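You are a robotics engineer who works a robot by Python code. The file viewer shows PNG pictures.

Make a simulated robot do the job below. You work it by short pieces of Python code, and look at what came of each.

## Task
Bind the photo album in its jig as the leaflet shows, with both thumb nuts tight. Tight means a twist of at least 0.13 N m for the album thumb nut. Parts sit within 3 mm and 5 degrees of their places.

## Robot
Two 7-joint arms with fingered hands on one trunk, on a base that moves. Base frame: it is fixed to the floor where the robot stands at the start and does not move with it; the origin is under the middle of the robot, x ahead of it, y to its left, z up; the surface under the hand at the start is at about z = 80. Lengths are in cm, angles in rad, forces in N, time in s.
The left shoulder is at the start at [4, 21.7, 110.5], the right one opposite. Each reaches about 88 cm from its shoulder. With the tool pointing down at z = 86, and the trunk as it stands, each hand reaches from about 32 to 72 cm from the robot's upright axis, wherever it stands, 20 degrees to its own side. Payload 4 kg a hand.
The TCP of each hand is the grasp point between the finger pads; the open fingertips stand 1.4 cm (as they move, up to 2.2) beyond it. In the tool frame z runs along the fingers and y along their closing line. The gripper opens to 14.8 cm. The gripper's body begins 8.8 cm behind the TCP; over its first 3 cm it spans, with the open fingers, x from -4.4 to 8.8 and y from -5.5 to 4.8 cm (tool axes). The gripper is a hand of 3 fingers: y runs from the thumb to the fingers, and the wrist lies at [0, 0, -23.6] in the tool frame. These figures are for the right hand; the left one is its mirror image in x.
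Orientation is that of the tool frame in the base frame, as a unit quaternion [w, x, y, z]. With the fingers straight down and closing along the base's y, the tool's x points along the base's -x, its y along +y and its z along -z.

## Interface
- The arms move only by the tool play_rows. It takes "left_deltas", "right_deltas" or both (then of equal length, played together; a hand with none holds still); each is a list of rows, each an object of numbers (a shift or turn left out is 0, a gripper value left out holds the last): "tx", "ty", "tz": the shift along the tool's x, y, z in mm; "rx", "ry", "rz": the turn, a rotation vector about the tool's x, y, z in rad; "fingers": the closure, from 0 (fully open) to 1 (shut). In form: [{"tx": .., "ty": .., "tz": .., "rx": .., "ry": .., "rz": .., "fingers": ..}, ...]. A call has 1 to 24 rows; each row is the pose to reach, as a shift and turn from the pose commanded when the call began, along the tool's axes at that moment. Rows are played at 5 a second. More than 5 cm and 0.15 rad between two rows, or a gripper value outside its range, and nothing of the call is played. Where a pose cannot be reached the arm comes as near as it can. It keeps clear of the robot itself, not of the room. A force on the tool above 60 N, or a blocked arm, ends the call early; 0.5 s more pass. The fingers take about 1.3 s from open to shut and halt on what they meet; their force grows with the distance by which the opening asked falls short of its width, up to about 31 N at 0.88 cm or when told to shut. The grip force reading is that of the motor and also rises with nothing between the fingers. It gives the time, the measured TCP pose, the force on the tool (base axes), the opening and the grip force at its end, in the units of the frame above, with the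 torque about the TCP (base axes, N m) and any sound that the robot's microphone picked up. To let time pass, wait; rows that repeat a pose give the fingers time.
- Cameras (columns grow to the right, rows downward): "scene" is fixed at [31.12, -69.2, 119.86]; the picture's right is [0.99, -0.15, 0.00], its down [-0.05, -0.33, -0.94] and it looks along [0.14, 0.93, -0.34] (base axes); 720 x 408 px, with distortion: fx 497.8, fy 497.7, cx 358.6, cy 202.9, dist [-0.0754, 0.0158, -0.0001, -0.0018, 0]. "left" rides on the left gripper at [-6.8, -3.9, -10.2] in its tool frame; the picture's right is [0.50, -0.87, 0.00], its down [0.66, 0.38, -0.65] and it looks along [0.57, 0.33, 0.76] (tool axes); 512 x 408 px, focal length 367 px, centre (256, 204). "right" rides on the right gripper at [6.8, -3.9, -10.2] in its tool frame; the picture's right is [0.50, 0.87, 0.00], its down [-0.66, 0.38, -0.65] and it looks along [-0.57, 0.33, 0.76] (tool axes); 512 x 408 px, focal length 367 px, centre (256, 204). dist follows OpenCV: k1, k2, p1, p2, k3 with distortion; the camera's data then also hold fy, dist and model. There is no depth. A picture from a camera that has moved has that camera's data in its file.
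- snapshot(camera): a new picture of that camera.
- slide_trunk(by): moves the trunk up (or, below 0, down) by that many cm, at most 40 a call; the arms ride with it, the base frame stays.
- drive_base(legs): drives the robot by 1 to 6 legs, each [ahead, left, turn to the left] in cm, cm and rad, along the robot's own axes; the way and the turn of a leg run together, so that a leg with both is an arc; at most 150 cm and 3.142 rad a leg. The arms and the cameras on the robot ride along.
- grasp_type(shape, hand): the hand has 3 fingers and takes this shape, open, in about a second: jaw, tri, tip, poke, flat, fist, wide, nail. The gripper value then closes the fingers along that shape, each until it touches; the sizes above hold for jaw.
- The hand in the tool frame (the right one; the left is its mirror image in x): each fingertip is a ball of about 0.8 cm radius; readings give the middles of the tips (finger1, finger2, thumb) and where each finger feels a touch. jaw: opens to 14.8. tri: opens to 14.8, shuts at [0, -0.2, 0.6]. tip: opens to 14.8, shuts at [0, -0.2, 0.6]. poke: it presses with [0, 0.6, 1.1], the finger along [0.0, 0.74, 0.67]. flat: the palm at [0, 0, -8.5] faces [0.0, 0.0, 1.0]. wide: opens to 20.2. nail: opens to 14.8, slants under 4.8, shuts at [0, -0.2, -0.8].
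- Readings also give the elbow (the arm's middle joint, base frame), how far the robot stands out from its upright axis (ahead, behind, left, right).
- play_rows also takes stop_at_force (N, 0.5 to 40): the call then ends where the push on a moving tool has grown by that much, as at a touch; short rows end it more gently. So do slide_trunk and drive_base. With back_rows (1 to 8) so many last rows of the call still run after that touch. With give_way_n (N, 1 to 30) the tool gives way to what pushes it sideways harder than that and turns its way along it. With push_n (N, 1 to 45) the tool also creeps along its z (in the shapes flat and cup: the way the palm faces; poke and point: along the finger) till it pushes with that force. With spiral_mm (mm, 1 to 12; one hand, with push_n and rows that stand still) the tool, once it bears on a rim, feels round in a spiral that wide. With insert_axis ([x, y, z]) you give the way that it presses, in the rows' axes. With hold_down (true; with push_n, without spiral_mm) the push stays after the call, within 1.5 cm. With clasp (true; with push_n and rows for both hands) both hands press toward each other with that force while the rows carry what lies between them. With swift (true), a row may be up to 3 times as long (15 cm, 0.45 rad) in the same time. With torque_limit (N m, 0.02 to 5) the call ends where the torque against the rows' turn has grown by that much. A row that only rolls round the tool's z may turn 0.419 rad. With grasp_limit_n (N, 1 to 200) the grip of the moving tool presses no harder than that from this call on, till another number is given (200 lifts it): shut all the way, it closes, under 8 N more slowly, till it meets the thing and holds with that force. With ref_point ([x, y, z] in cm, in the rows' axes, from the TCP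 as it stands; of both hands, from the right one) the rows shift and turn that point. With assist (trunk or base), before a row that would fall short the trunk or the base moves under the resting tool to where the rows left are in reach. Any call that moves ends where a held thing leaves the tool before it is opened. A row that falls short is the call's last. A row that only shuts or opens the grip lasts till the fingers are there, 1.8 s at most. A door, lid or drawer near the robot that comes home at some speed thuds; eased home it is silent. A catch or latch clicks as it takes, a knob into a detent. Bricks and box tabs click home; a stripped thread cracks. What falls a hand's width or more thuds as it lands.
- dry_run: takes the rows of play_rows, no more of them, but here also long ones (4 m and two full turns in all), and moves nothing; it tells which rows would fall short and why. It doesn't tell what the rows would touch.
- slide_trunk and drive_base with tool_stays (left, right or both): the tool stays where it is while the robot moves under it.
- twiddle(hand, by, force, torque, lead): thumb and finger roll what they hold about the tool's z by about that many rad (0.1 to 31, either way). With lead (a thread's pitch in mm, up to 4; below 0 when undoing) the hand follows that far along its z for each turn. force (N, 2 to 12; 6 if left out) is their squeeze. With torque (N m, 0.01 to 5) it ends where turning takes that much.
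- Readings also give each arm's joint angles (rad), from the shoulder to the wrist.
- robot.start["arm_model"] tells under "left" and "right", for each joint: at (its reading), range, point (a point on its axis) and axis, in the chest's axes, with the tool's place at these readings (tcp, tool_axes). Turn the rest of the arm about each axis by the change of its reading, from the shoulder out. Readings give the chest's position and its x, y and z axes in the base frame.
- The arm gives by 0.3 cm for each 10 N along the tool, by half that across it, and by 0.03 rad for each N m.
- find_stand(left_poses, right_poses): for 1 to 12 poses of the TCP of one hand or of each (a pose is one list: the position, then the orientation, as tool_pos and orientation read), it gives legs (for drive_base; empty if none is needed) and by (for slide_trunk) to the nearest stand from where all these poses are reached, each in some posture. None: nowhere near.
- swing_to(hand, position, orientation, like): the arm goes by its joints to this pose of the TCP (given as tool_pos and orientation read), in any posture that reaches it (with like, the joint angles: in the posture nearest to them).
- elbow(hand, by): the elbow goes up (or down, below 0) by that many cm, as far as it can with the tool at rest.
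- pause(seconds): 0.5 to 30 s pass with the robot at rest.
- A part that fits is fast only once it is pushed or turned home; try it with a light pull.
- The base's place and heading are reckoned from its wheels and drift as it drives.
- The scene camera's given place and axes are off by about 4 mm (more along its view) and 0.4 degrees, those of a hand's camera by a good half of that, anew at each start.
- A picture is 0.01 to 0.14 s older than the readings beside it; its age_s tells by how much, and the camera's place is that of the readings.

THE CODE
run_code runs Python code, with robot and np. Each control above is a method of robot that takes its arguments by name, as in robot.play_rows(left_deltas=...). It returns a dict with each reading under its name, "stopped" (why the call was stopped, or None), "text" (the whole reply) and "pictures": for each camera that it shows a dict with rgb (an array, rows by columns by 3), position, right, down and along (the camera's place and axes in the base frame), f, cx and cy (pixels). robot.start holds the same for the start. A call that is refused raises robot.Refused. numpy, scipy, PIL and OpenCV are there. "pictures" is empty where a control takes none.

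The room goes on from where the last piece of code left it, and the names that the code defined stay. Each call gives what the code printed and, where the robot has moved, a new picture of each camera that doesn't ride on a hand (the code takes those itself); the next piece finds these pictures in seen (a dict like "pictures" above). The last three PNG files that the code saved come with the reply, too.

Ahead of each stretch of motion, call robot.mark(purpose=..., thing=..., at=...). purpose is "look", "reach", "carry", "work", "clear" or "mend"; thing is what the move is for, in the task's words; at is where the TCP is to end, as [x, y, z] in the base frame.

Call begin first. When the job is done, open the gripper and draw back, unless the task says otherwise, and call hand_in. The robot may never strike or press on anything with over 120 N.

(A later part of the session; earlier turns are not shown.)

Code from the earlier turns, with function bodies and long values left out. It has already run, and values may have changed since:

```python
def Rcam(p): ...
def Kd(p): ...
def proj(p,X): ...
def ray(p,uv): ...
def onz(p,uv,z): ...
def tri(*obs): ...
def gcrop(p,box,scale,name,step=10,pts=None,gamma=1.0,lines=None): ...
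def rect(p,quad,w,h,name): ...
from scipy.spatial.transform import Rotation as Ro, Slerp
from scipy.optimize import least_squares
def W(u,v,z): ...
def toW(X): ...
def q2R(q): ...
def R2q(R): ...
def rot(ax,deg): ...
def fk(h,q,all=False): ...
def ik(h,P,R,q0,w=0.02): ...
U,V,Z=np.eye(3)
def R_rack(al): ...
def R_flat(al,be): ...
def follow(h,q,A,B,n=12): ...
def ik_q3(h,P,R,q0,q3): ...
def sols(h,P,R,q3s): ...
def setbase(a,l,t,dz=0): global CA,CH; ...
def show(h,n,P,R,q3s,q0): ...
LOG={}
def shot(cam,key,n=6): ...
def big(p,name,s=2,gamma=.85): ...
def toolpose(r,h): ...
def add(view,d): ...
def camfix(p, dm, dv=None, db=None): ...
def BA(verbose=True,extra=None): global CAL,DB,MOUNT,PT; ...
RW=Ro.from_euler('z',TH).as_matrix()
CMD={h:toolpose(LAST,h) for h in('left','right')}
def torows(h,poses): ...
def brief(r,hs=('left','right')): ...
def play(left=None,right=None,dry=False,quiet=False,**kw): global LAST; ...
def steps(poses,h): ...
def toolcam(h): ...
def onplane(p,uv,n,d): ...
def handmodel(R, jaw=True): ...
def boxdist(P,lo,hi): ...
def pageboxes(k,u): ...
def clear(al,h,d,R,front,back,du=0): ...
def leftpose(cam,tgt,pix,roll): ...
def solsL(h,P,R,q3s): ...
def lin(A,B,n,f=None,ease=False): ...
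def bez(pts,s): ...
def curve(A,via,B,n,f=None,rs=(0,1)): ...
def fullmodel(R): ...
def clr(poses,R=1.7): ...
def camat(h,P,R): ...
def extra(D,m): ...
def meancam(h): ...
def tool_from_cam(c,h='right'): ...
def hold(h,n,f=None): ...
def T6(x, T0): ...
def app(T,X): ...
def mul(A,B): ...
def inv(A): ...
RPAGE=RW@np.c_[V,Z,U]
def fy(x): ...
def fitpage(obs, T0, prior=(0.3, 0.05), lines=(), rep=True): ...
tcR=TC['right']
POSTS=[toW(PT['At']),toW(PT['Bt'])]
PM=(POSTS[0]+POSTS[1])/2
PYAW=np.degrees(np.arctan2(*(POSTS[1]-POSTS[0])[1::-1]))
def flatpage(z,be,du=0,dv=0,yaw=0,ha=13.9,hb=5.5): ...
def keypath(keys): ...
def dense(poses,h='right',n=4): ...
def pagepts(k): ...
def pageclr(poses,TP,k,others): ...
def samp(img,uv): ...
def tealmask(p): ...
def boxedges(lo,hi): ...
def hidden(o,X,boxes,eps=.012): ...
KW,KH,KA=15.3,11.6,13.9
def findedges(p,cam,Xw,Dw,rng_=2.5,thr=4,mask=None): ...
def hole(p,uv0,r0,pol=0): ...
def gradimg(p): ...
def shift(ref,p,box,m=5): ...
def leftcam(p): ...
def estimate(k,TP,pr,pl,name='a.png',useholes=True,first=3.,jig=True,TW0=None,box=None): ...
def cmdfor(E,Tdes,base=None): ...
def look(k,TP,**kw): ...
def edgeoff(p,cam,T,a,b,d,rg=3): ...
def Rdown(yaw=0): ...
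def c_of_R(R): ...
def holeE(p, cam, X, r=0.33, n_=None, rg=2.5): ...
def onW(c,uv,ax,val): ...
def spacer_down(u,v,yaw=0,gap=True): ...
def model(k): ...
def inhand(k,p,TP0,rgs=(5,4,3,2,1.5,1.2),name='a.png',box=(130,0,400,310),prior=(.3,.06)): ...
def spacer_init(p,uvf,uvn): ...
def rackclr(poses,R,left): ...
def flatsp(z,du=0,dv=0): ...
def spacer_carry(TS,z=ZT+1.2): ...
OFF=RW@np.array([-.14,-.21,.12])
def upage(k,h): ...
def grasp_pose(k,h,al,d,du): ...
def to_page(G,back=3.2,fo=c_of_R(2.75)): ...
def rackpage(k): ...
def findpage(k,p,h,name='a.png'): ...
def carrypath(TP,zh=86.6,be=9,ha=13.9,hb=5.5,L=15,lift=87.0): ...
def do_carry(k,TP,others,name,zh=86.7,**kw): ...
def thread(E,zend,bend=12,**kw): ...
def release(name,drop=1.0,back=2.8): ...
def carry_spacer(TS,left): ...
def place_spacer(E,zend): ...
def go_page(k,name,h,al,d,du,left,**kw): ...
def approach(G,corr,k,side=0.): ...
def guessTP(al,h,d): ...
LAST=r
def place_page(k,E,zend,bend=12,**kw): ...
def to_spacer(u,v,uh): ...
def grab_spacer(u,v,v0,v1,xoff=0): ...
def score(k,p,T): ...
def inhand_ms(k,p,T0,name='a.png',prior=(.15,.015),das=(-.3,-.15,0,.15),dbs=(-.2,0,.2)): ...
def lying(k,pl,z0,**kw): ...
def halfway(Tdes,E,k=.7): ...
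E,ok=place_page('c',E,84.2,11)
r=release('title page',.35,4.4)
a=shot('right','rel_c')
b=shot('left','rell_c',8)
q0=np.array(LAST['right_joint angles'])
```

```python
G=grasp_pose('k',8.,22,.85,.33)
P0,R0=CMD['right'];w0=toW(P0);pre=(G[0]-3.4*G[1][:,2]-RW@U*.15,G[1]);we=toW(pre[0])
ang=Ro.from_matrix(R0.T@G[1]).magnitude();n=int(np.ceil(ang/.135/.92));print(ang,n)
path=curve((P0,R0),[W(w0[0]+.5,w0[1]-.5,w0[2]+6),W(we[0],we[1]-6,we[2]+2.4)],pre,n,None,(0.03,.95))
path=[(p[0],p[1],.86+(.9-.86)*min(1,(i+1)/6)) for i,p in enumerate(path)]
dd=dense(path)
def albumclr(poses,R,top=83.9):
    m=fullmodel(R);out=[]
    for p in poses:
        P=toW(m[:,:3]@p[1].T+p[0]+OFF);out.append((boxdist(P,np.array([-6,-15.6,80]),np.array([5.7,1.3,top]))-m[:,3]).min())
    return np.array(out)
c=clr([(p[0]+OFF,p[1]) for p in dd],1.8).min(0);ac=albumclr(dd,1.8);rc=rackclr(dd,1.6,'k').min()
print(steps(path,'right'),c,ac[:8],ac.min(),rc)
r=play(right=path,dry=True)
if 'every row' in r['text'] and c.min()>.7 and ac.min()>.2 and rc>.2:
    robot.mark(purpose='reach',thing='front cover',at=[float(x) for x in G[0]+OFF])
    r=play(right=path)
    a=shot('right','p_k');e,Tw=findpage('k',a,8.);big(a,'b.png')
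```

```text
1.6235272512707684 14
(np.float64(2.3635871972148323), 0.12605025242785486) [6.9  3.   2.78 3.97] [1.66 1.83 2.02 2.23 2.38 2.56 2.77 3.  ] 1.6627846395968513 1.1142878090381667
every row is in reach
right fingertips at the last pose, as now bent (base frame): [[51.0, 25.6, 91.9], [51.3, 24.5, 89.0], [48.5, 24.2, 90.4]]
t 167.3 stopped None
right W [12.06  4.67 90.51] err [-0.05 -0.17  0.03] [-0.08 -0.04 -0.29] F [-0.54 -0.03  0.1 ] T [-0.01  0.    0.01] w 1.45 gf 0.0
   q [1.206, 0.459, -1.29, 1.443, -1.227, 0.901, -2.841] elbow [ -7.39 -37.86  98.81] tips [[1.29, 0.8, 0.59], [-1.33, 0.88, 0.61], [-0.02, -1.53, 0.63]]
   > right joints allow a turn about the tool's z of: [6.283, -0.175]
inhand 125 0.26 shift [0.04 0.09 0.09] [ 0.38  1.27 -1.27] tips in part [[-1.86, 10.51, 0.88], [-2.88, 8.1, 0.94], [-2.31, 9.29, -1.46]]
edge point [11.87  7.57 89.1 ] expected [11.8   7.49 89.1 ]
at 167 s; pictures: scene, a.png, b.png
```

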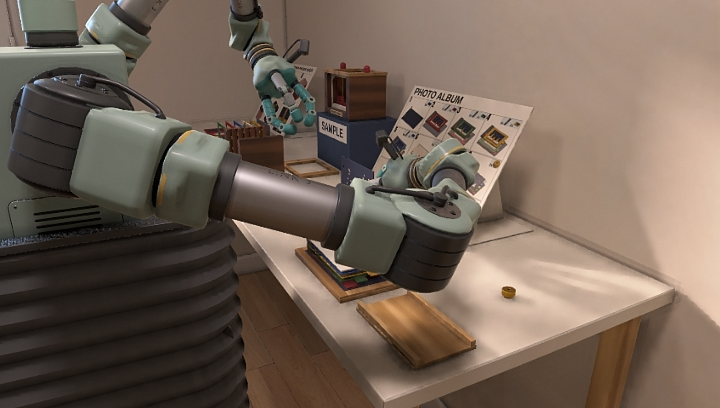

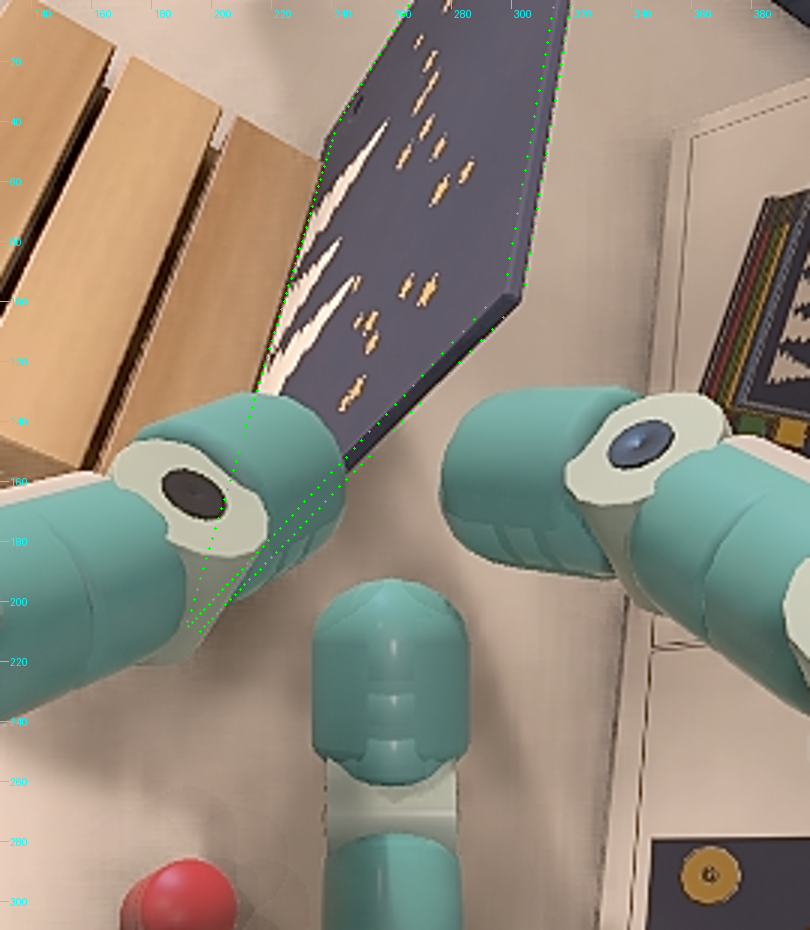

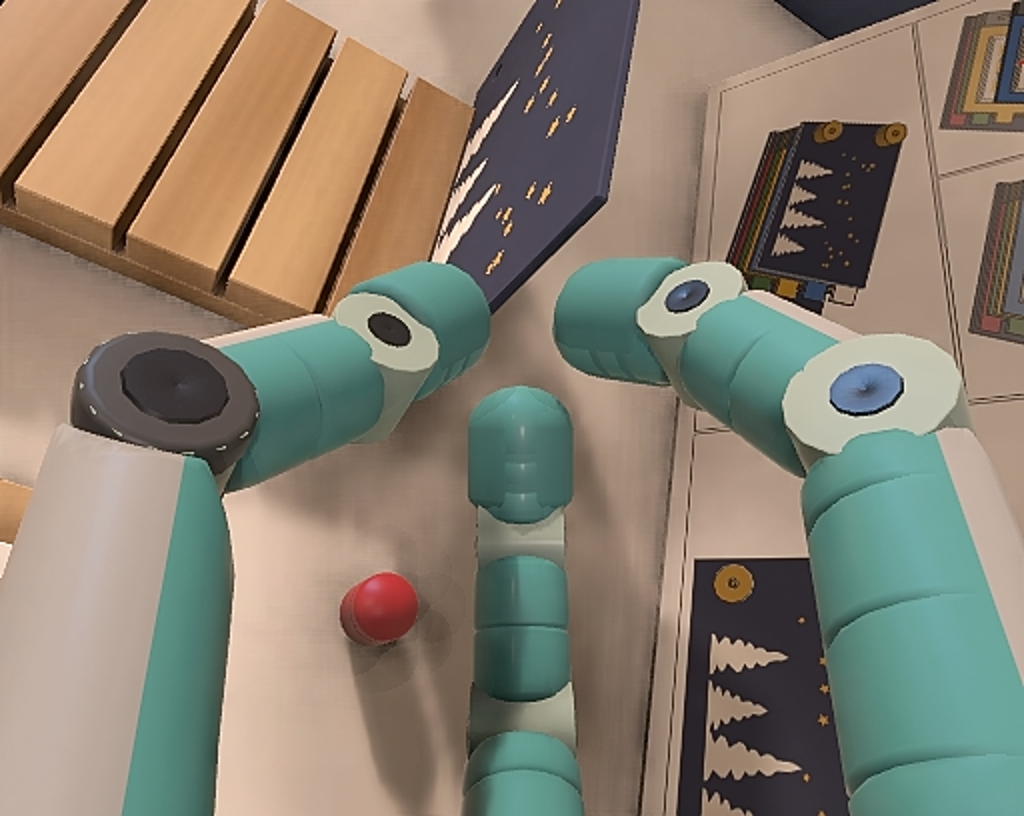

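```python
Pg,Rg=G[0]+RW@np.array([.09,.05,0]),G[1];mid=Pg-1.6*Rg[:,2]
path=lin(CMD['right'],(mid,Rg),3,.9)+lin((mid,Rg),(Pg,Rg),4,.9)
r=play(right=path,stop_at_force=3)
if not r['stopped']:
    r=play(right=hold('right',2,1.0),grasp_limit_n=200)
    a=shot('right','g_k');TP=inhand_ms('k',a,guessTP(22,8.,.85))
```

```text
t 169.3 stopped None
right W [12.28  7.86 89.37] err [-0.08 -0.18  0.17] [-0.25  0.03 -0.35] F [ 0.12 -0.57  0.2 ] T [-0.01 -0.02  0.01] w 1.45 gf 0.1
   q [1.203, 0.384, -1.319, 1.388, -1.229, 0.857, -2.833] elbow [ -6.66 -34.81  98.75] tips [[1.29, 0.8, 0.59], [-1.33, 0.88, 0.61], [-0.02, -1.53, 0.63]]
   > right joints allow a turn about the tool's z of: [6.283, -0.175]
t 171.4 stopped None
right W [12.17  7.85 89.42] err [-0.18 -0.2   0.22] [-0.17  0.09 -0.31] F [-0.15  1.11 -0.2 ] T [-0.01  0.01  0.02] w 0.2 gf 31.0
   q [1.203, 0.38, -1.319, 1.386, -1.227, 0.859, -2.834] elbow [ -6.87 -34.99  98.55] tips [[0.47, 0.51, 0.5], [-0.53, 0.41, 0.5], [-0.02, -0.7, 0.51]]
   > left_mean force: [0.2, -0.03, 0.05]
   > right_mean force: [-0.28, 0.17, 0.13]
   > right_touch: [-, [-0.36, 0.16, 0.55], [-0.02, -0.26, 0.52]]
   > right joints allow a turn about the tool's z of: [6.283, -0.175]
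best start (0, 0) 66.8
inhand 119 0.3 shift [-0.05  0.05  0.09] [ 0.18  0.33 -0.07] tips in part [[0.9, 8.7, 0.68], [0.51, 7.78, 0.59], [0.73, 8.23, -0.52]]
at 171 s; pictures: scene, a.png
```

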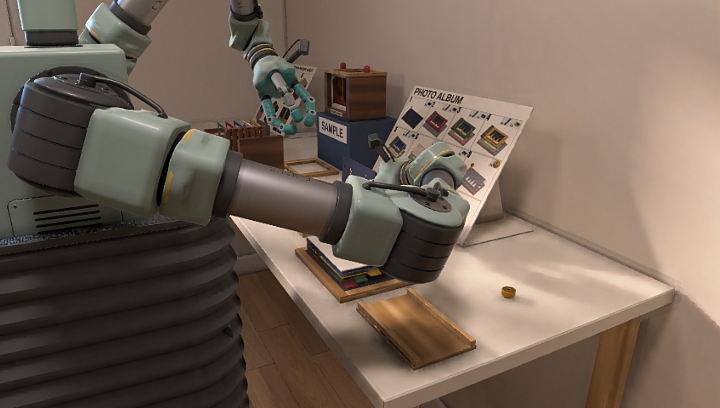

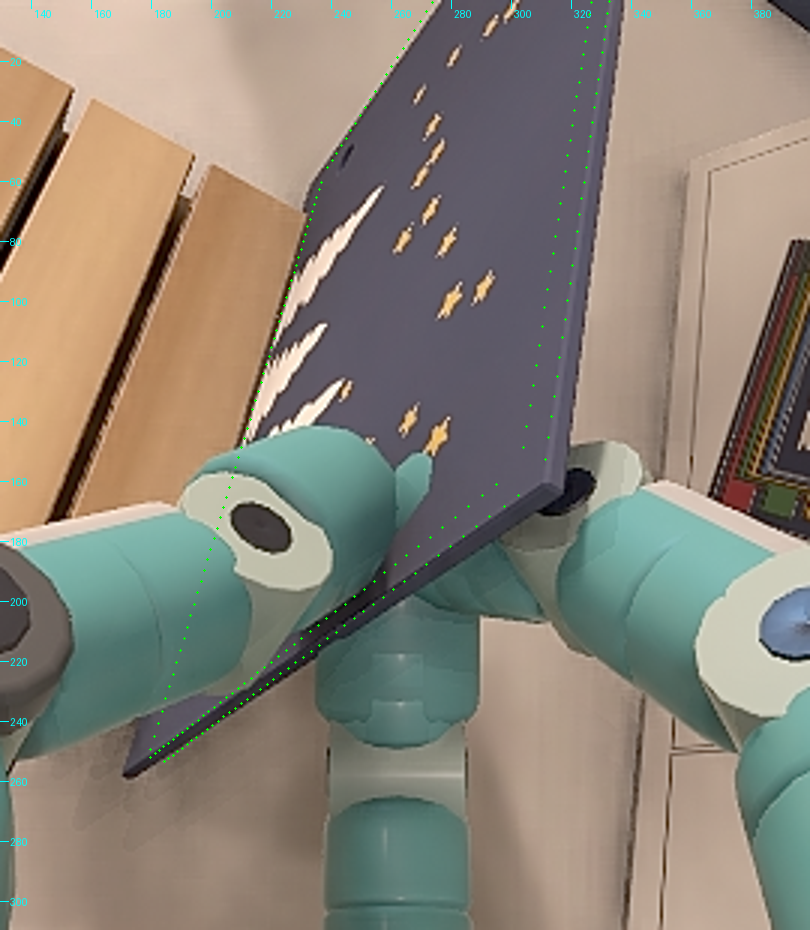

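```python
gcrop(LOG['p_c'],(310,20,480,290),5,'a.png',gamma=.7)
gcrop(LOG['g_c'],(320,40,512,345),4,'b.png',gamma=.7)
gcrop(LOG['g_k'],(160,0,350,270),5,'c.png',gamma=.7)
```

```text
at 171 s; pictures: a.png, b.png, c.png
```

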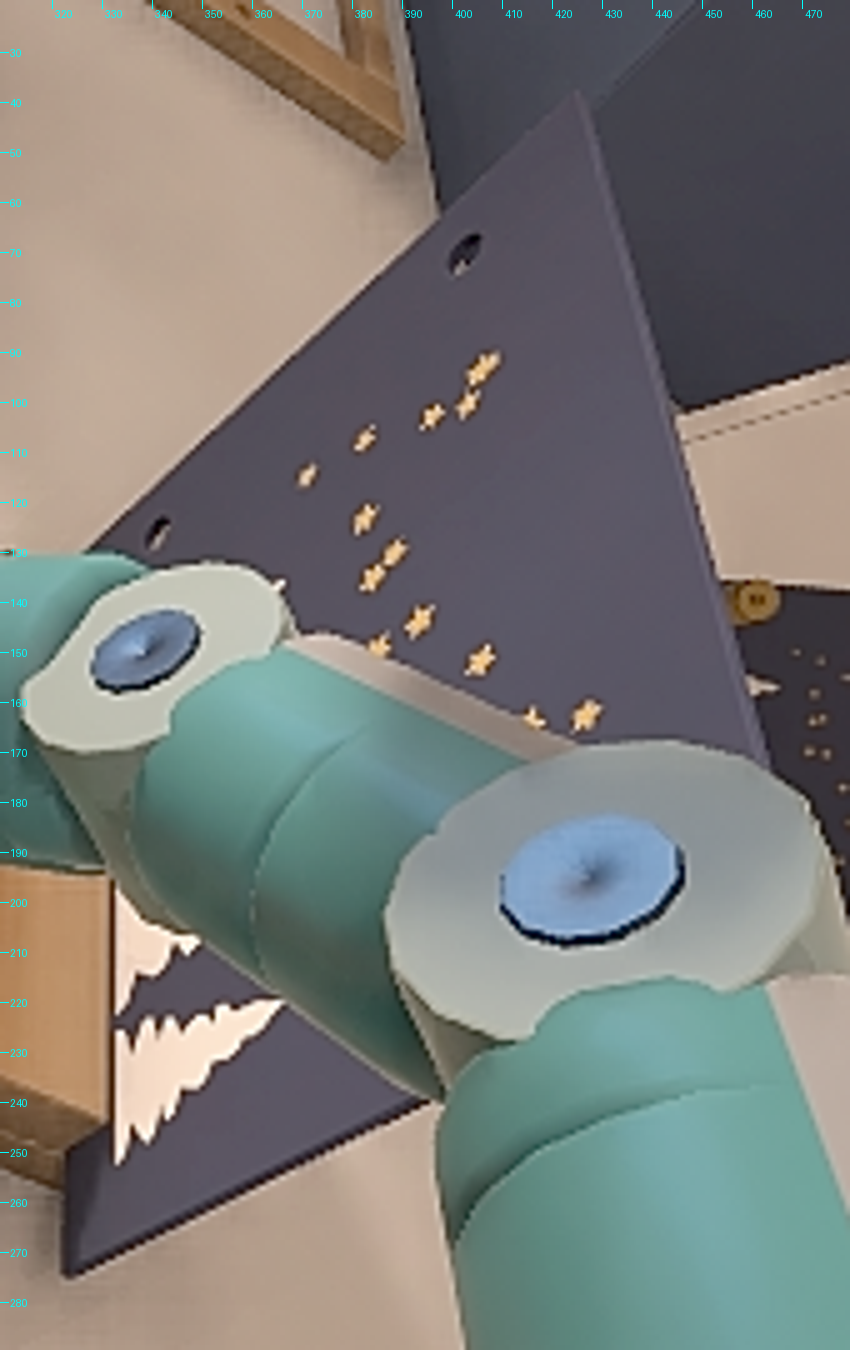

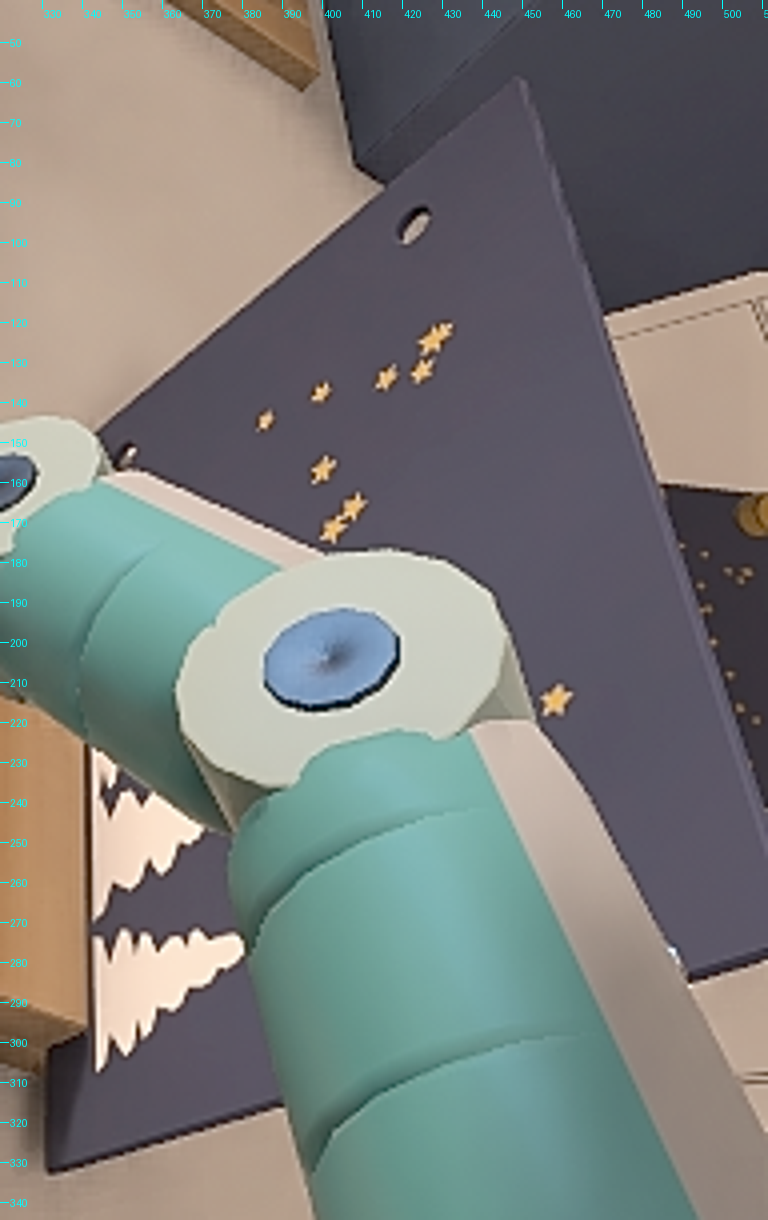

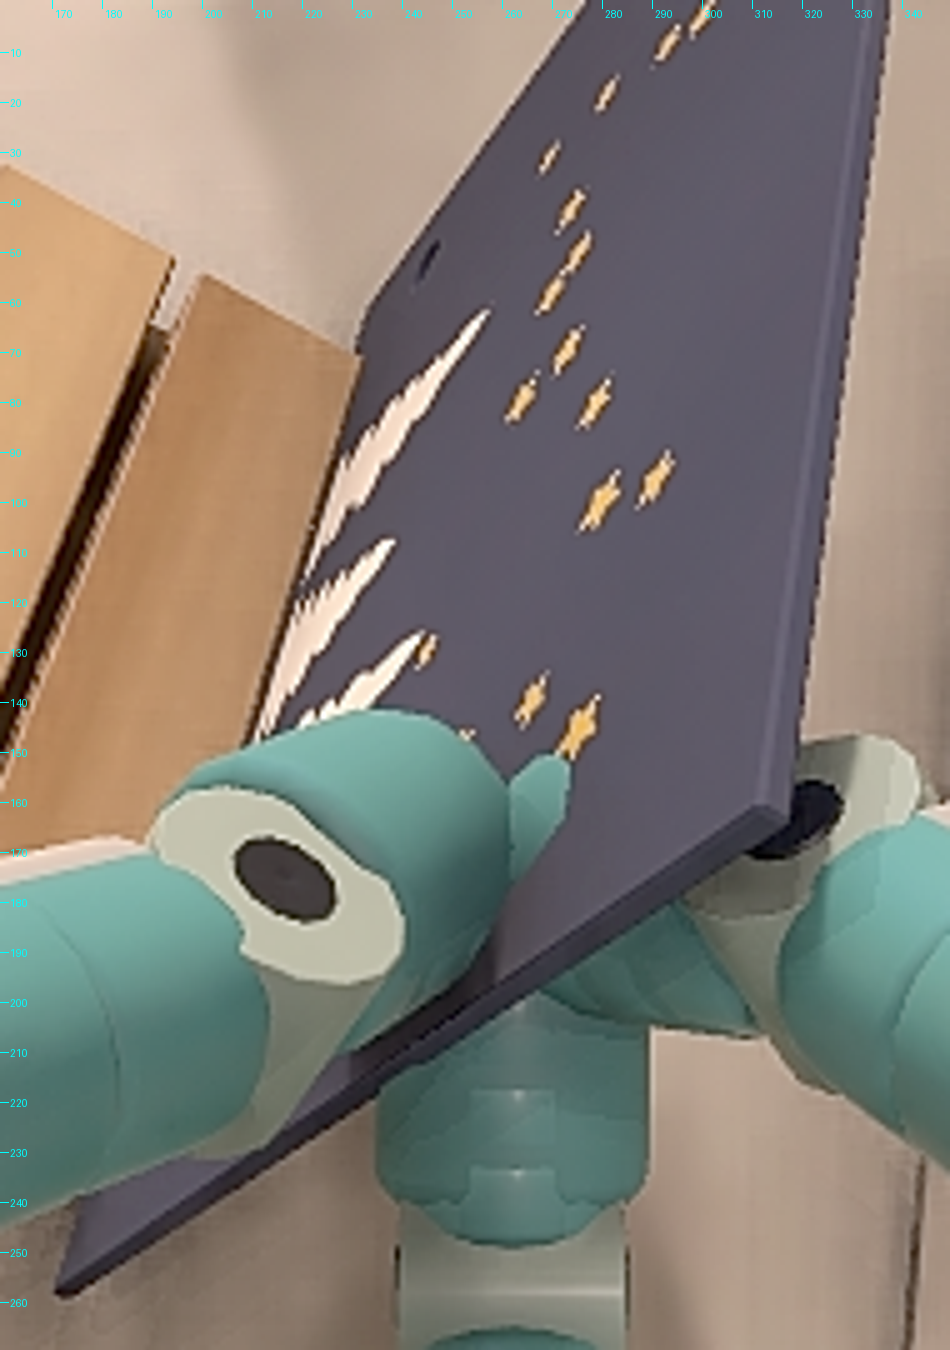

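```python
def cv(box,s):return lambda x,y:np.array([x/s+box[0]-.5,y/s+box[1]-.5])
A_=cv((310,20),5);B_=cv((320,40),4);C_=cv((160,0),5)
ob={'p_c':{'FT':A_(577,93),'HU':A_(464,254),'HL':A_(157,533),'NB':A_(62,1274),'s1':A_(307,475),'s2':A_(364,439),'s3':A_(432,416),'s4':A_(365,519),'s5':A_(394,553),'s6':A_(373,577),'s7':A_(419,620),'s8':A_(480,660),'s9':A_(586,716)},
'g_c':{'FT':B_(518,76),'HU':B_(414,225),'NB':B_(47,1171),'s1':B_(265,421),'s2':B_(321,393),'s3':B_(386,378),'s4':B_(322,470),'s5':B_(353,507),'s6':B_(332,528),'s9':B_(556,700)},
'g_k':{'NT':C_(755,804),'NTb':C_(787,815),'NB':C_(54,1290),'HL':C_(428,261),'FB':C_(363,312),'s2':C_(607,93),'s1':C_(549,157),'s4':C_(571,210),'s5':C_(580,252),'s6':C_(552,290),'s7':C_(567,350),'s8':C_(596,403),'s9':C_(655,480)}}
ln={'p_c':[('FB','FT',A_(90,548)),('FB','FT',A_(440,217)),('NBb','NTb',A_(430,1103)),('FTb','NTb',A_(720,575))],'g_c':[('FB','FT',B_(100,428)),('NBb','NTb',B_(760,961)),('FTb','NTb',B_(665,485))],'g_k':[('FB','FT',C_(585,0)),('FTb','NTb',C_(890,0)),('NBb','NTb',C_(540,993))]}
cams={k:camfix(LOG[k],MOUNT['right']) for k in('p_c','g_c')};cams['g_k']=tcR
T0={'r':rackpage('k'),'g':TP}
def pts(x):
    w,h,t,ka=x[:4];t/=2
    P={'FT':(w,h,-t),'FTb':(w,h,t),'FB':(w,0,-t),'NT':(0,h,-t),'NTb':(0,h,t),'NB':(0,0,-t),'NBb':(0,0,t),'HU':(ka,h/2+3.5,-t),'HL':(ka,h/2-3.5,-t)}
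    for i in range(9):P['s%d'%(i+1)]=(x[16+2*i],x[17+2*i],-t)
    return {k:np.array(v) for k,v in P.items()}
def dT(T,d):
    c=app(T,[7,6,0]);R=Ro.from_rotvec(d[3:]).as_matrix();return (c+R@(T[0]-c)+d[:3],R@T[1])
def f(x):
    P=pts(x);e=[];f.rep={}
    for k in ob:
        T=dT(T0['g'],x[10:16]) if k=='g_k' else dT(T0['r'],x[4:10])
        c=cams[k] if k!='g_c' else camfix(cams[k],x[34:40])
        for n,uv in ob[k].items():
            d=proj(c,app(T,P[n]))[0]-uv;e+=list(d/.5);f.rep[k,n]=d.round(1)
        for a_,b_,uv in ln[k]:
            a,b=proj(c,app(T,[P[a_],P[b_]]));d=(b-a)/np.linalg.norm(b-a);w=uv-a;e.append((d[0]*w[1]-d[1]*w[0])/.5);f.rep[k,a_+b_]=round(e[-1]*.5,1)
    return np.r_[e,x[34:37]/.05,x[37:40]/.002]
x0=np.r_[15.3,11.6,.25,13.9,np.zeros(12),np.tile([9,7.],9),np.zeros(6)]
s=least_squares(f,x0,loss='soft_l1');f(s.x);print(s.x[:4],s.x[4:10],s.x[10:16]);print(f.rep)
print(np.sqrt(np.diag(np.linalg.inv(s.jac.T@s.jac)))[:4]);KS=s.x[16:34].reshape(9,2);print(KS)
TPn=dT(TP,s.x[10:16]);print(app(inv(TPn),LAST['right_fingertips']))
```

```text
[15.27 11.65  0.22 13.97] [ 0.23 -0.11 -0.26 -0.01  0.01  0.  ] [-0.13 -0.04 -0.29  0.01 -0.02  0.05]
{('p_c', 'FT'): array([ 0. , -0.5]), ('p_c', 'HU'): array([-0.3,  0.1]), ('p_c', 'HL'): array([-0.1, -0. ]), ('p_c', 'NB'): array([ 0. , -0.2]), ('p_c', 's1'): array([-0. ,  0.2]), ('p_c', 's2'): array([0.2, 0.1]), ('p_c', 's3'): array([-0. ,  0.1]), ('p_c', 's4'): array([-0.2,  0.2]), ('p_c', 's5'): array([ 0.1, -0.1]), ('p_c', 's6'): array([-0.1, -0.1]), ('p_c', 's7'): array([0. , 0.1]), ('p_c', 's8'): array([0.1, 0. ]), ('p_c', 's9'): array([-0. , -0.1]), ('p_c', 'FBFT'): np.float64(-0.3), ('p_c', 'NBbNTb'): np.float64(0.2), ('p_c', 'FTbNTb'): np.float64(0.2), ('g_c', 'FT'): array([0.4, 0.2]), ('g_c', 'HU'): array([-0.8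, -0.2]), ('g_c', 'NB'): array([-0. ,  0.1]), ('g_c', 's1'): array([-0. , -0.1]), ('g_c', 's2'): array([-0.1, -0.2]), ('g_c', 's3'): array([ 0. , -0.1]), ('g_c', 's4'): array([0.1, 0.1]), ('g_c', 's5'): array([ 0.1, -0.1]), ('g_c', 's6'): array([ 0.1, -0.2]), ('g_c', 's9'): array([ 0.1, -0. ]), ('g_c', 'FBFT'): np.float64(-0.2), ('g_c', 'NBbNTb'): np.float64(-0.2), ('g_c', 'FTbNTb'): np.float64(-0.7), ('g_k', 'NT'): array([ 0.2, -0.2]), ('g_k', 'NTb'): array([0.1, 1.1]), ('g_k', 'NB'): array([0.1, 0.1]), ('g_k', 'HL'): array([-0.3,  0.2]), ('g_k', 'FB'): array([ 0.6, -0.3]), ('g_k', 's2'): array([-0.1,  0. ]), ('g_k', 's1'): array([0.1, 0. ]), ('g_k', 's4'): array([ 0. , -0.2]), ('g_k', 's5'): array([-0.3,  0. ]), ('g_k', 's6'): array([0. , 0.2]), ('g_k', 's7'): array([-0.1, -0.1]), ('g_k', 's8'): array([-0.2, -0.1]), ('g_k', 's9'): array([-0.1,  0. ]), ('g_k', 'FBFT'): np.float64(-0.1), ('g_k', 'FTbNTb'): np.float64(0.1), ('g_k', 'NBbNTb'): np.float64(1.2)}
[0.13 0.08 0.02 0.11]
[[12.09  5.89]
 [11.78  7.1 ]
 [11.07  8.34]
 [10.1   6.91]
 [ 8.95  7.37]
 [ 8.82  6.94]
 [ 7.33  7.64]
 [ 5.88  8.49]
 [ 3.93  9.79]]
[[ 1.18  8.62  0.67]
 [ 0.8   7.69  0.63]
 [ 1.01  8.09 -0.51]]
at 171 s; pictures: none, as the robot has not moved
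```

```python
KW,KH,KA=15.3,11.62,13.94
TP=inhand('k',LOG['g_k'],TPn,rgs=(2,1.5,1.2),prior=(.1,.015),name='c.png')
KK=dict(ha=KA,hb=KH/2)
path=carrypath(TP,86.8,L=15.3,**KK)
print([toW(p[0]).round(1).tolist() for p in path])
dd=dense(path);print(pageclr(dd[20:],TP,'k','').min(0))
r=play(right=path,dry=True)
```

```text
inhand 174 0.14 shift [-0.03  0.05  0.07] [0.02 0.19 0.  ] tips in part [[1.13, 8.66, 0.62], [0.75, 7.74, 0.58], [0.96, 8.14, -0.56]]
[[12.3, 7.1, 89.6], [12.3, 5.8, 90.4], [12.3, 4.9, 92.2], [12.3, 4.0, 94.2], [12.3, 2.2, 95.3], [12.3, -0.6, 95.3], [12.4, -4.2, 95.3], [12.5, -7.5, 95.3], [12.3, -9.6, 95.3], [11.7, -10.6, 95.2], [11.0, -11.3, 95.0], [10.1, -11.8, 94.7], [9.2, -12.2, 94.3], [8.2, -12.4, 93.9], [7.3, -12.6, 93.5], [6.5, -12.8, 93.1], [5.8, -12.9, 92.5], [5.0, -13.0, 91.7], [4.3, -13.1, 90.9], [3.6, -13.2, 90.0], [3.1, -13.2, 89.3], [2.8, -13.2, 88.9], [2.6, -13.3, 88.7]]
[ 1.41  9.    5.18 88.98]
every row is in reach
right fingertips at the last pose, as now bent (base frame): [[47.2, 4.6, 88.2], [46.5, 4.0, 88.3], [46.7, 4.5, 89.4]]
at 171 s; pictures: scene, c.png
```

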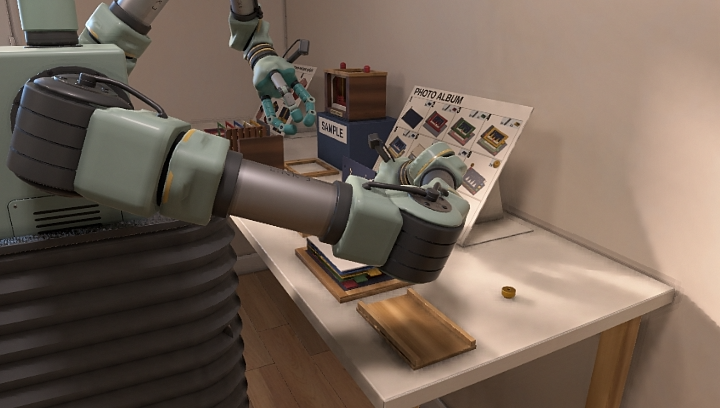

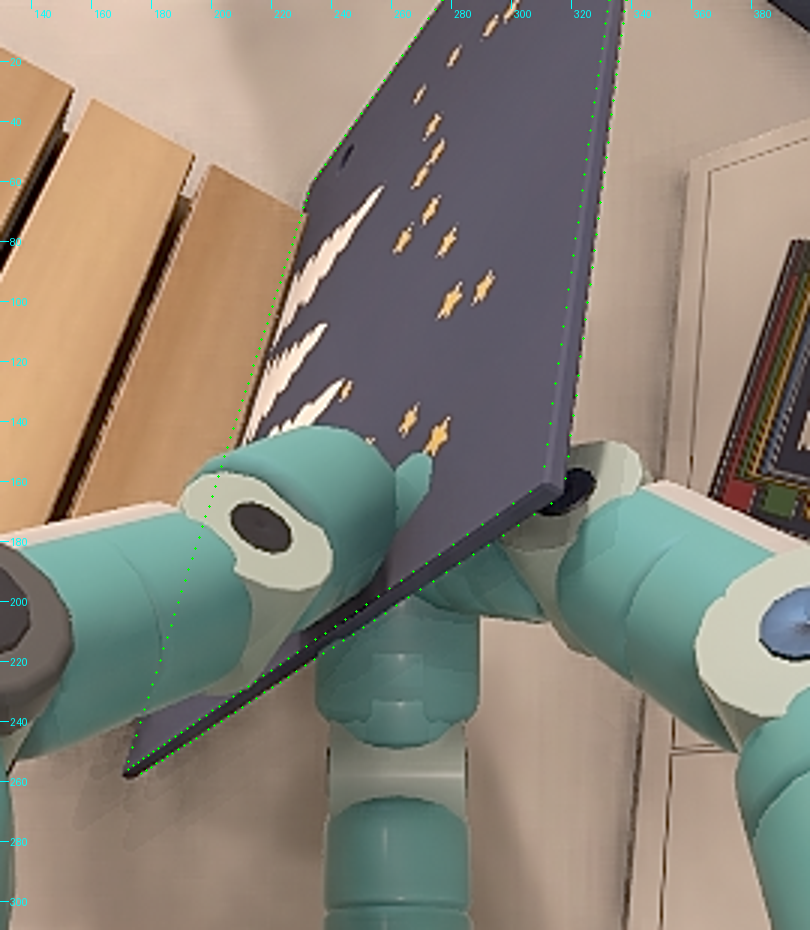

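```python
if do_carry('k',TP,'','front cover',zh=86.8,L=15.3,**KK):
    a=shot('right','c_k');TP=inhand_ms('k',a,TP,prior=(.15,.03),das=(-.15,0,.15),dbs=(0,))
    E=look('k',TP);E=look('k',E['TP'],first=2)
```

```text
(np.float64(3.60016718828028), 0.12606278084681233) page clr [ 1.41  9.    5.18 88.98] 98.09585312612285 early [ 8.23  9.    5.05 92.15] hand [6.9  4.79 4.15 5.85]
every row is in reach
right fingertips at the last pose, as now bent (base frame): [[47.2, 4.6, 88.2], [46.5, 4.0, 88.3], [46.7, 4.5, 89.4]]
t 176.8 stopped None
right W [  2.39 -13.52  88.89] err [-0.17 -0.24  0.23] [ 0.1   0.02 -0.19] F [ 0.09 -0.35 -0.1 ] T [-0.05 -0.   -0.01] w 0.21 gf 31.5
   q [0.981, 0.719, -1.079, 1.335, -1.145, 1.745, -2.112] elbow [-15.11 -45.96  94.91] tips [[0.37, 0.59, 0.46], [-0.52, 0.45, 0.44], [-0.02, -0.7, 0.51]]
   > right_touch: [-, -, [-0.01, -0.3, 0.56]]
   > right joints allow a turn about the tool's z of: [5.76, -0.873]
best start (0, 0) 131.0
inhand 194 0.19 shift [ 0. -0. -0.] [-0.   -0.01  0.  ] tips in part [[1.04, 8.6, 0.66], [0.7, 7.78, 0.57], [0.93, 8.15, -0.6]]
fit [('r', 192, 0.18), ('l', 159, 0.5), ('j', 41, 0.71)] lshift [-0.5   0.31] holes [([-0.33, -0.16], 3.8, 33), ([0.08, 0.26], 3.8, 68)]
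 moved in hand [ 0.05 -0.04  0.04] [-0.05 -0.07  0.  ]  cam corr [-0.05 -0.07  0.  ] [ 0.05 -0.08 -0.08]
 hole-post mm: A [-1.71 -2.5  15.52] B [-1.76 -1.25 15.66]  pitch 9.9
fit [('r', 194, 0.2), ('l', 159, 0.44), ('j', 34, 0.43)] lshift [-0.5   0.31] holes [([-0.34, -0.18], 3.8, 33), ([0.04, 0.28], 3.8, 67)]
 moved in hand [-0.01  0.01 -0.01] [0.   0.04 0.04]  cam corr [-0.05 -0.06 -0.02] [ 0.06 -0.05 -0.11]
 hole-post mm: A [-1.69 -2.52 15.47] B [-1.74 -1.24 15.61]  pitch 9.9
at 177 s; pictures: scene, a.png
```

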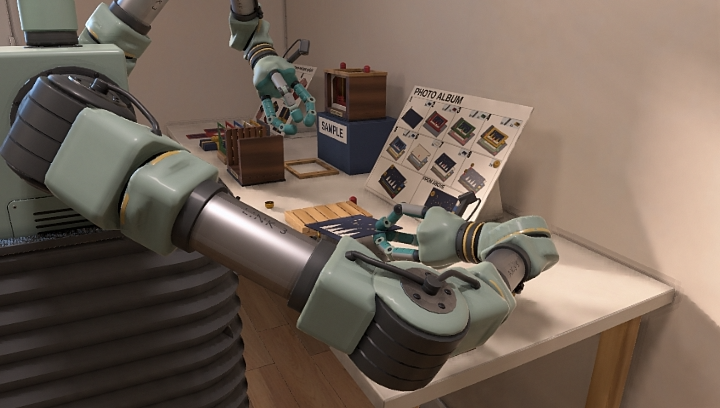

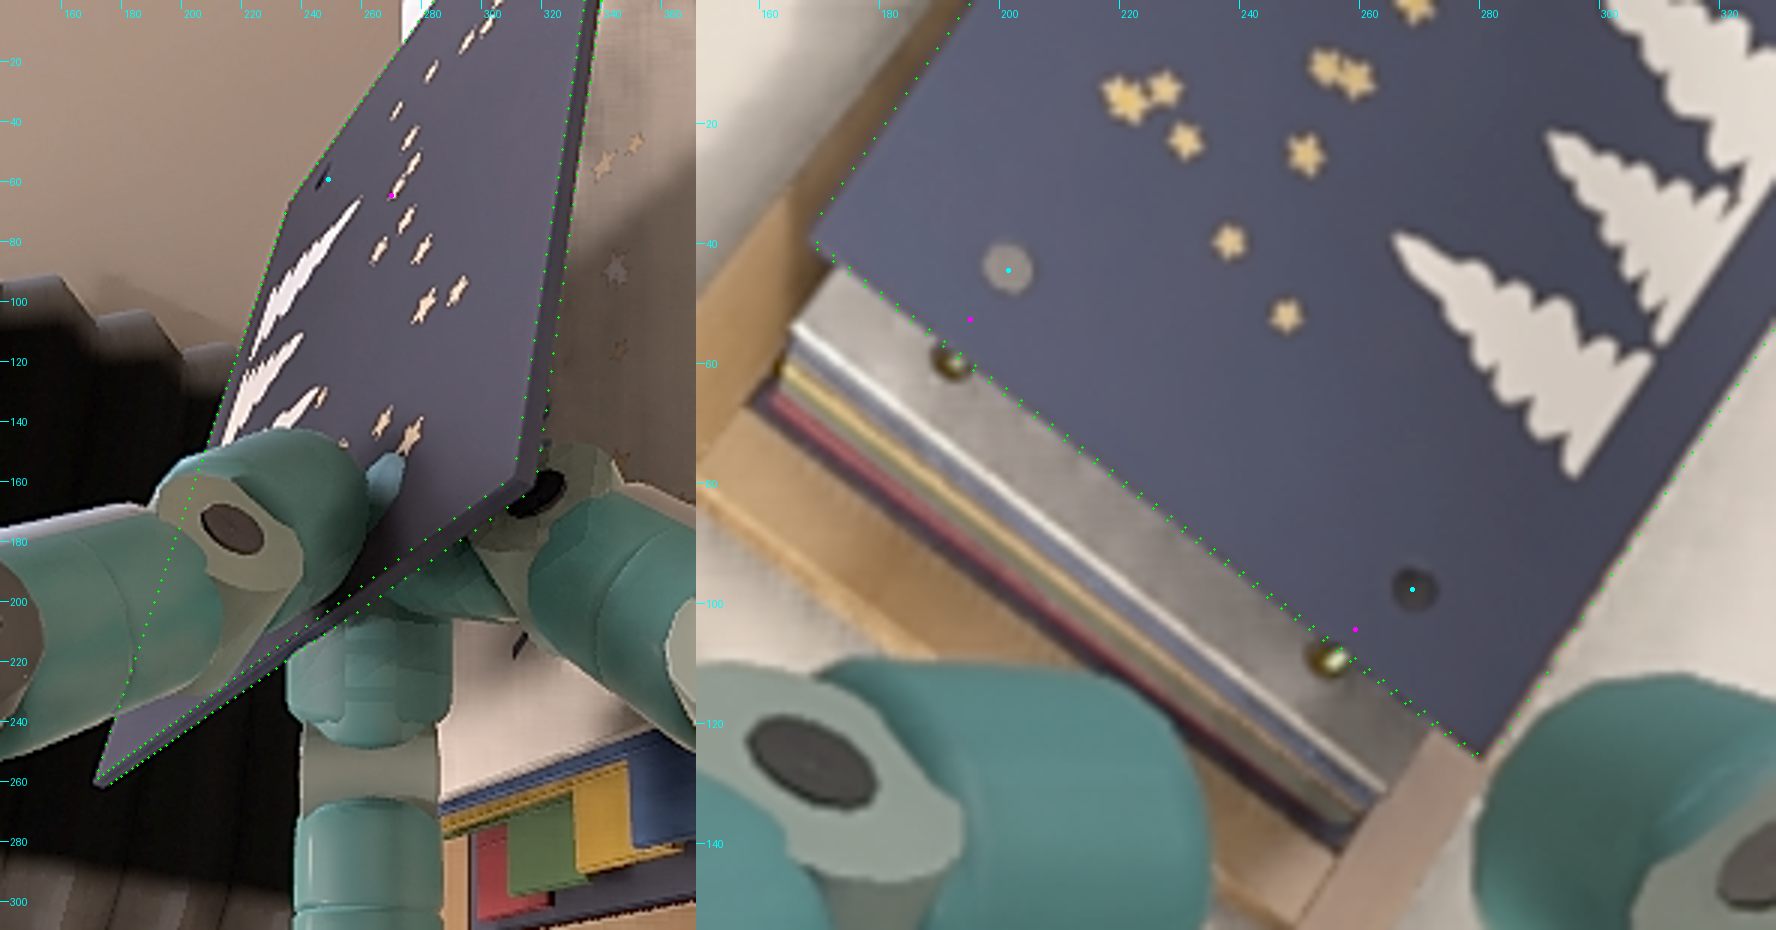

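```python
E,ok=place_page('k',E,84.3,10.5,**KK)
print(ok)
```

```text
t 178.0 stopped None
right W [  2.26 -13.29  87.01] err [-0.23 -0.1  -0.02] [ 0.15  0.24 -0.19] F [ 0.38  0.19 -0.9 ] T [-0.06  0.01 -0.01] w 0.21 gf 30.6
   q [0.934, 0.705, -1.07, 1.307, -1.131, 1.733, -2.162] elbow [-15.11 -45.59  93.96] tips [[0.37, 0.59, 0.46], [-0.52, 0.45, 0.44], [-0.02, -0.7, 0.51]]
   > right_touch: [-, -, [-0.01, -0.33, 0.46]]
   > right joints allow a turn about the tool's z of: [5.934, -0.873]
fit [('r', 192, 0.13), ('l', 170, 0.34), ('j', 45, 0.82)] lshift [-0.5   0.31] holes []
 moved in hand [ 0.05 -0.03  0.03] [-0.06 -0.12 -0.13]  cam corr [ 0.03 -0.11  0.04] [0.08 0.03 0.04]
 hole-post mm: A [-0.03  2.83  1.68] B [-0.07  2.66  1.66]  pitch 8.1
not aligned
False
at 178 s; pictures: scene, b.png
```

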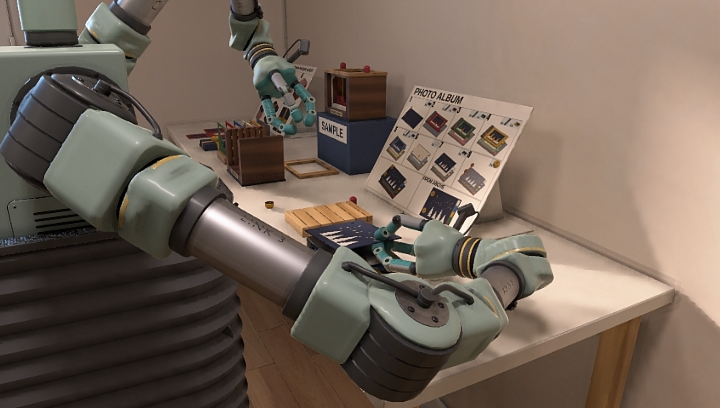

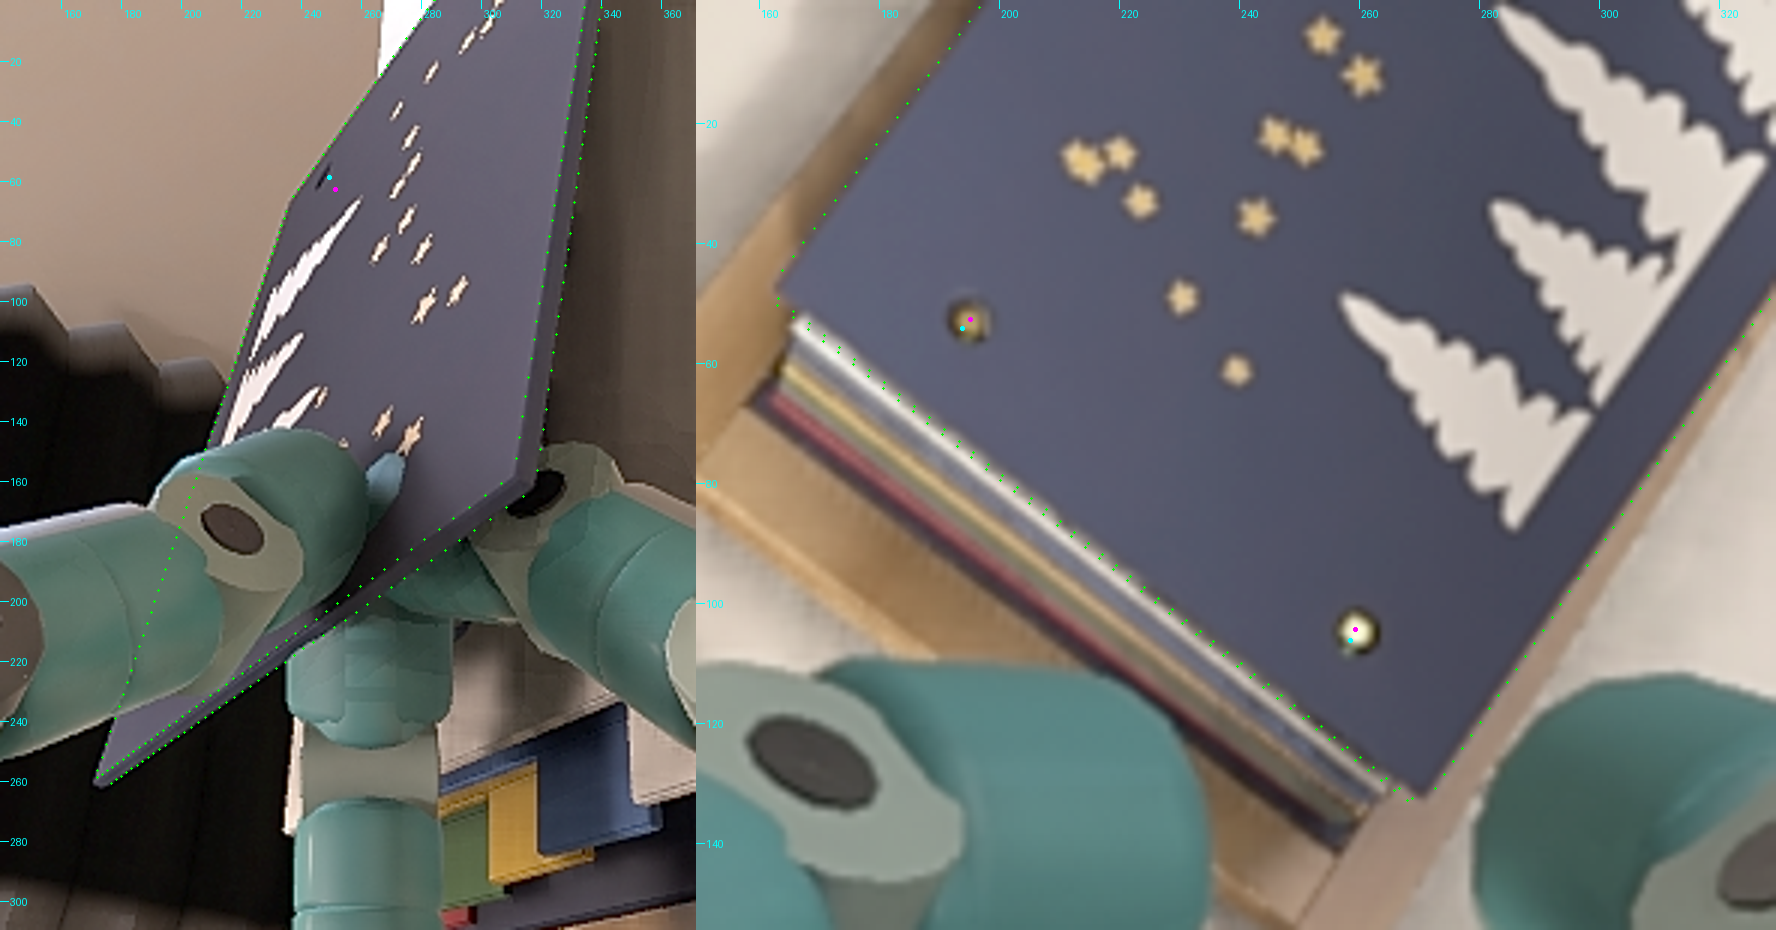

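```python
pl=E['pl'];cl=E['cl'];zt=E['H'][:,2].mean()+.12
out=[]
for uv,pp in(((259.6,104.7),POSTS[0]),((194.8,53.0),POSTS[1])):
    X=onz(cl,uv,zt);Xc,r_,uvc=holeE(pl,cl,X,r=.33,rg=1.2);out.append(toW(Xc));print(uvc,r_,(toW(Xc)-pp)*10,(toW(X)-pp)*10)
gcrop(pl,(180,38,275,120),14,'a.png',gamma=.8)
```

```text
[259.66 104.69] 0.17351032319951507 [0.07 1.58 2.84] [0.11 1.62 2.84]
[194.53  51.94] 0.2306120345784981 [0.54 1.28 2.9 ] [-0.14  1.89  2.9 ]
at 178 s; pictures: a.png
```

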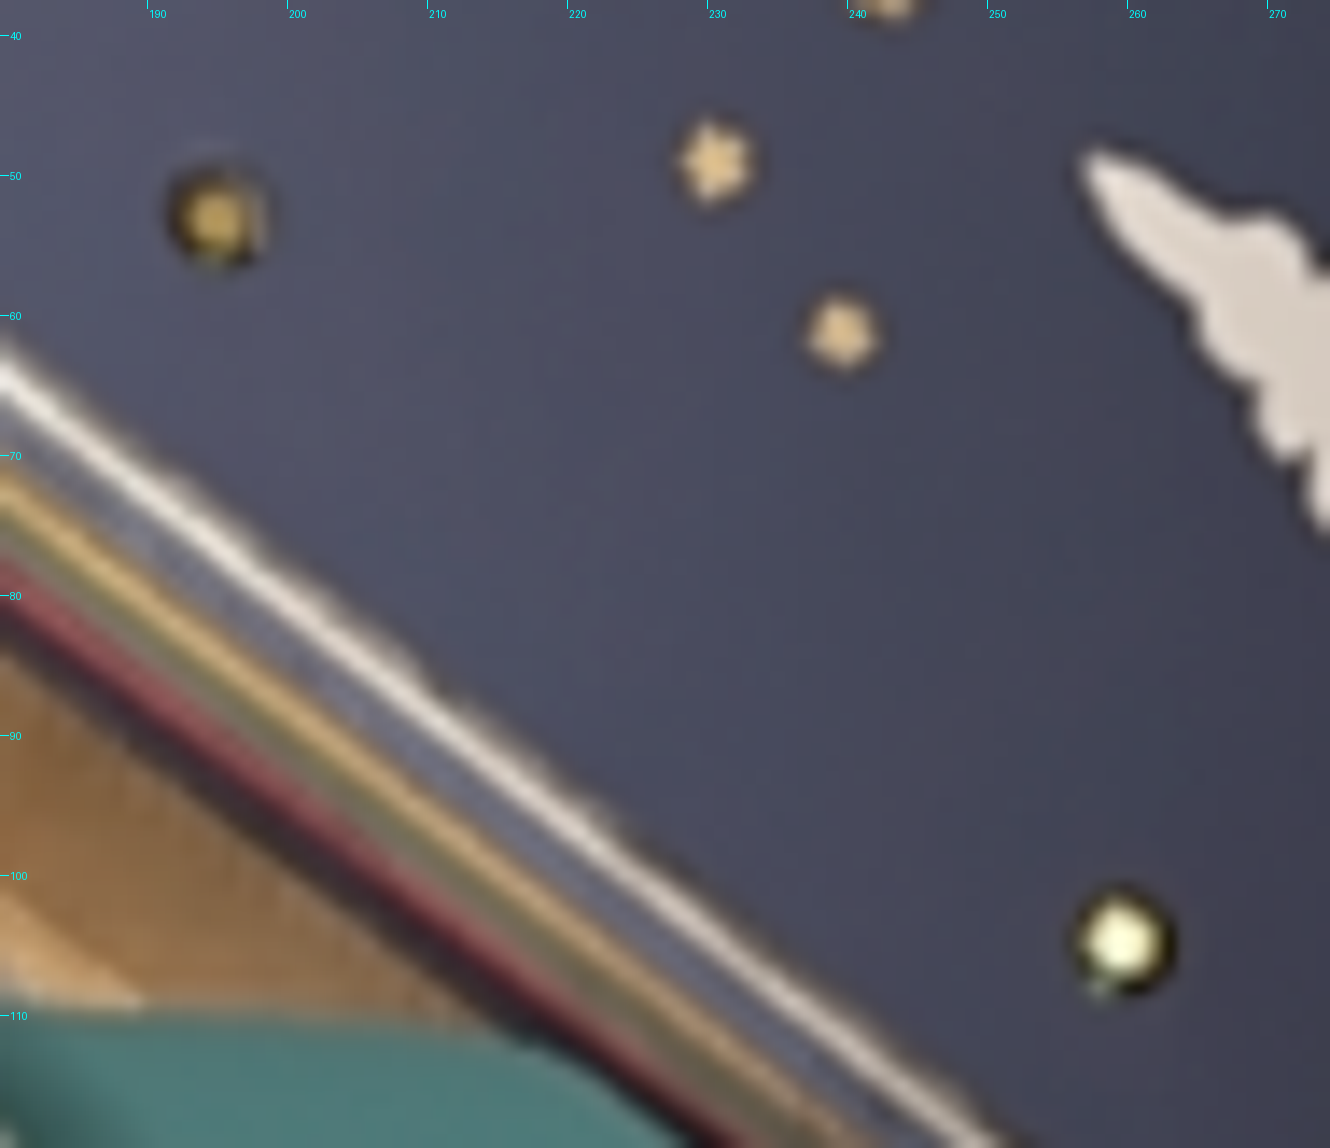

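```python
E['T']=(E['T'][0]-RW@V*.13,E['T'][1])
r=thread(E,84.3,10.5,**KK)
E2=look('k',E['TP'],useholes=False,first=2.5)
```

```text
hand clr [11.39  2.09  1.42  3.01]
t 179.3 stopped None
right W [  2.42 -13.38  86.58] err [-0.12 -0.13  0.08] [ 0.04 -0.24 -0.12] F [-0.69  2.03  0.6 ] T [0.01 0.02 0.02] w 0.21 gf 31.0
   q [0.948, 0.71, -1.084, 1.316, -1.157, 1.723, -2.14] elbow [-15.12 -45.56  94.43] tips [[0.37, 0.59, 0.46], [-0.52, 0.45, 0.44], [-0.02, -0.7, 0.51]]
   > right_touch: [-, -, [0.01, -0.32, 0.49]]
   > right joints allow a turn about the tool's z of: [5.76, -0.873]
fit [('r', 194, 0.15), ('l', 173, 0.45), ('j', 60, 0.51)] lshift [-0.5   0.19] holes []
 moved in hand [ 0.04 -0.03  0.02] [0.45 0.11 0.06]  cam corr [ 0.07 -0.07 -0.02] [0.05 0.07 0.04]
 hole-post mm: A [ 0.38 -0.14 -8.16] B [ 0.33 -0.24 -7.64]  pitch 10.2
at 179 s; pictures: scene, a.png
```

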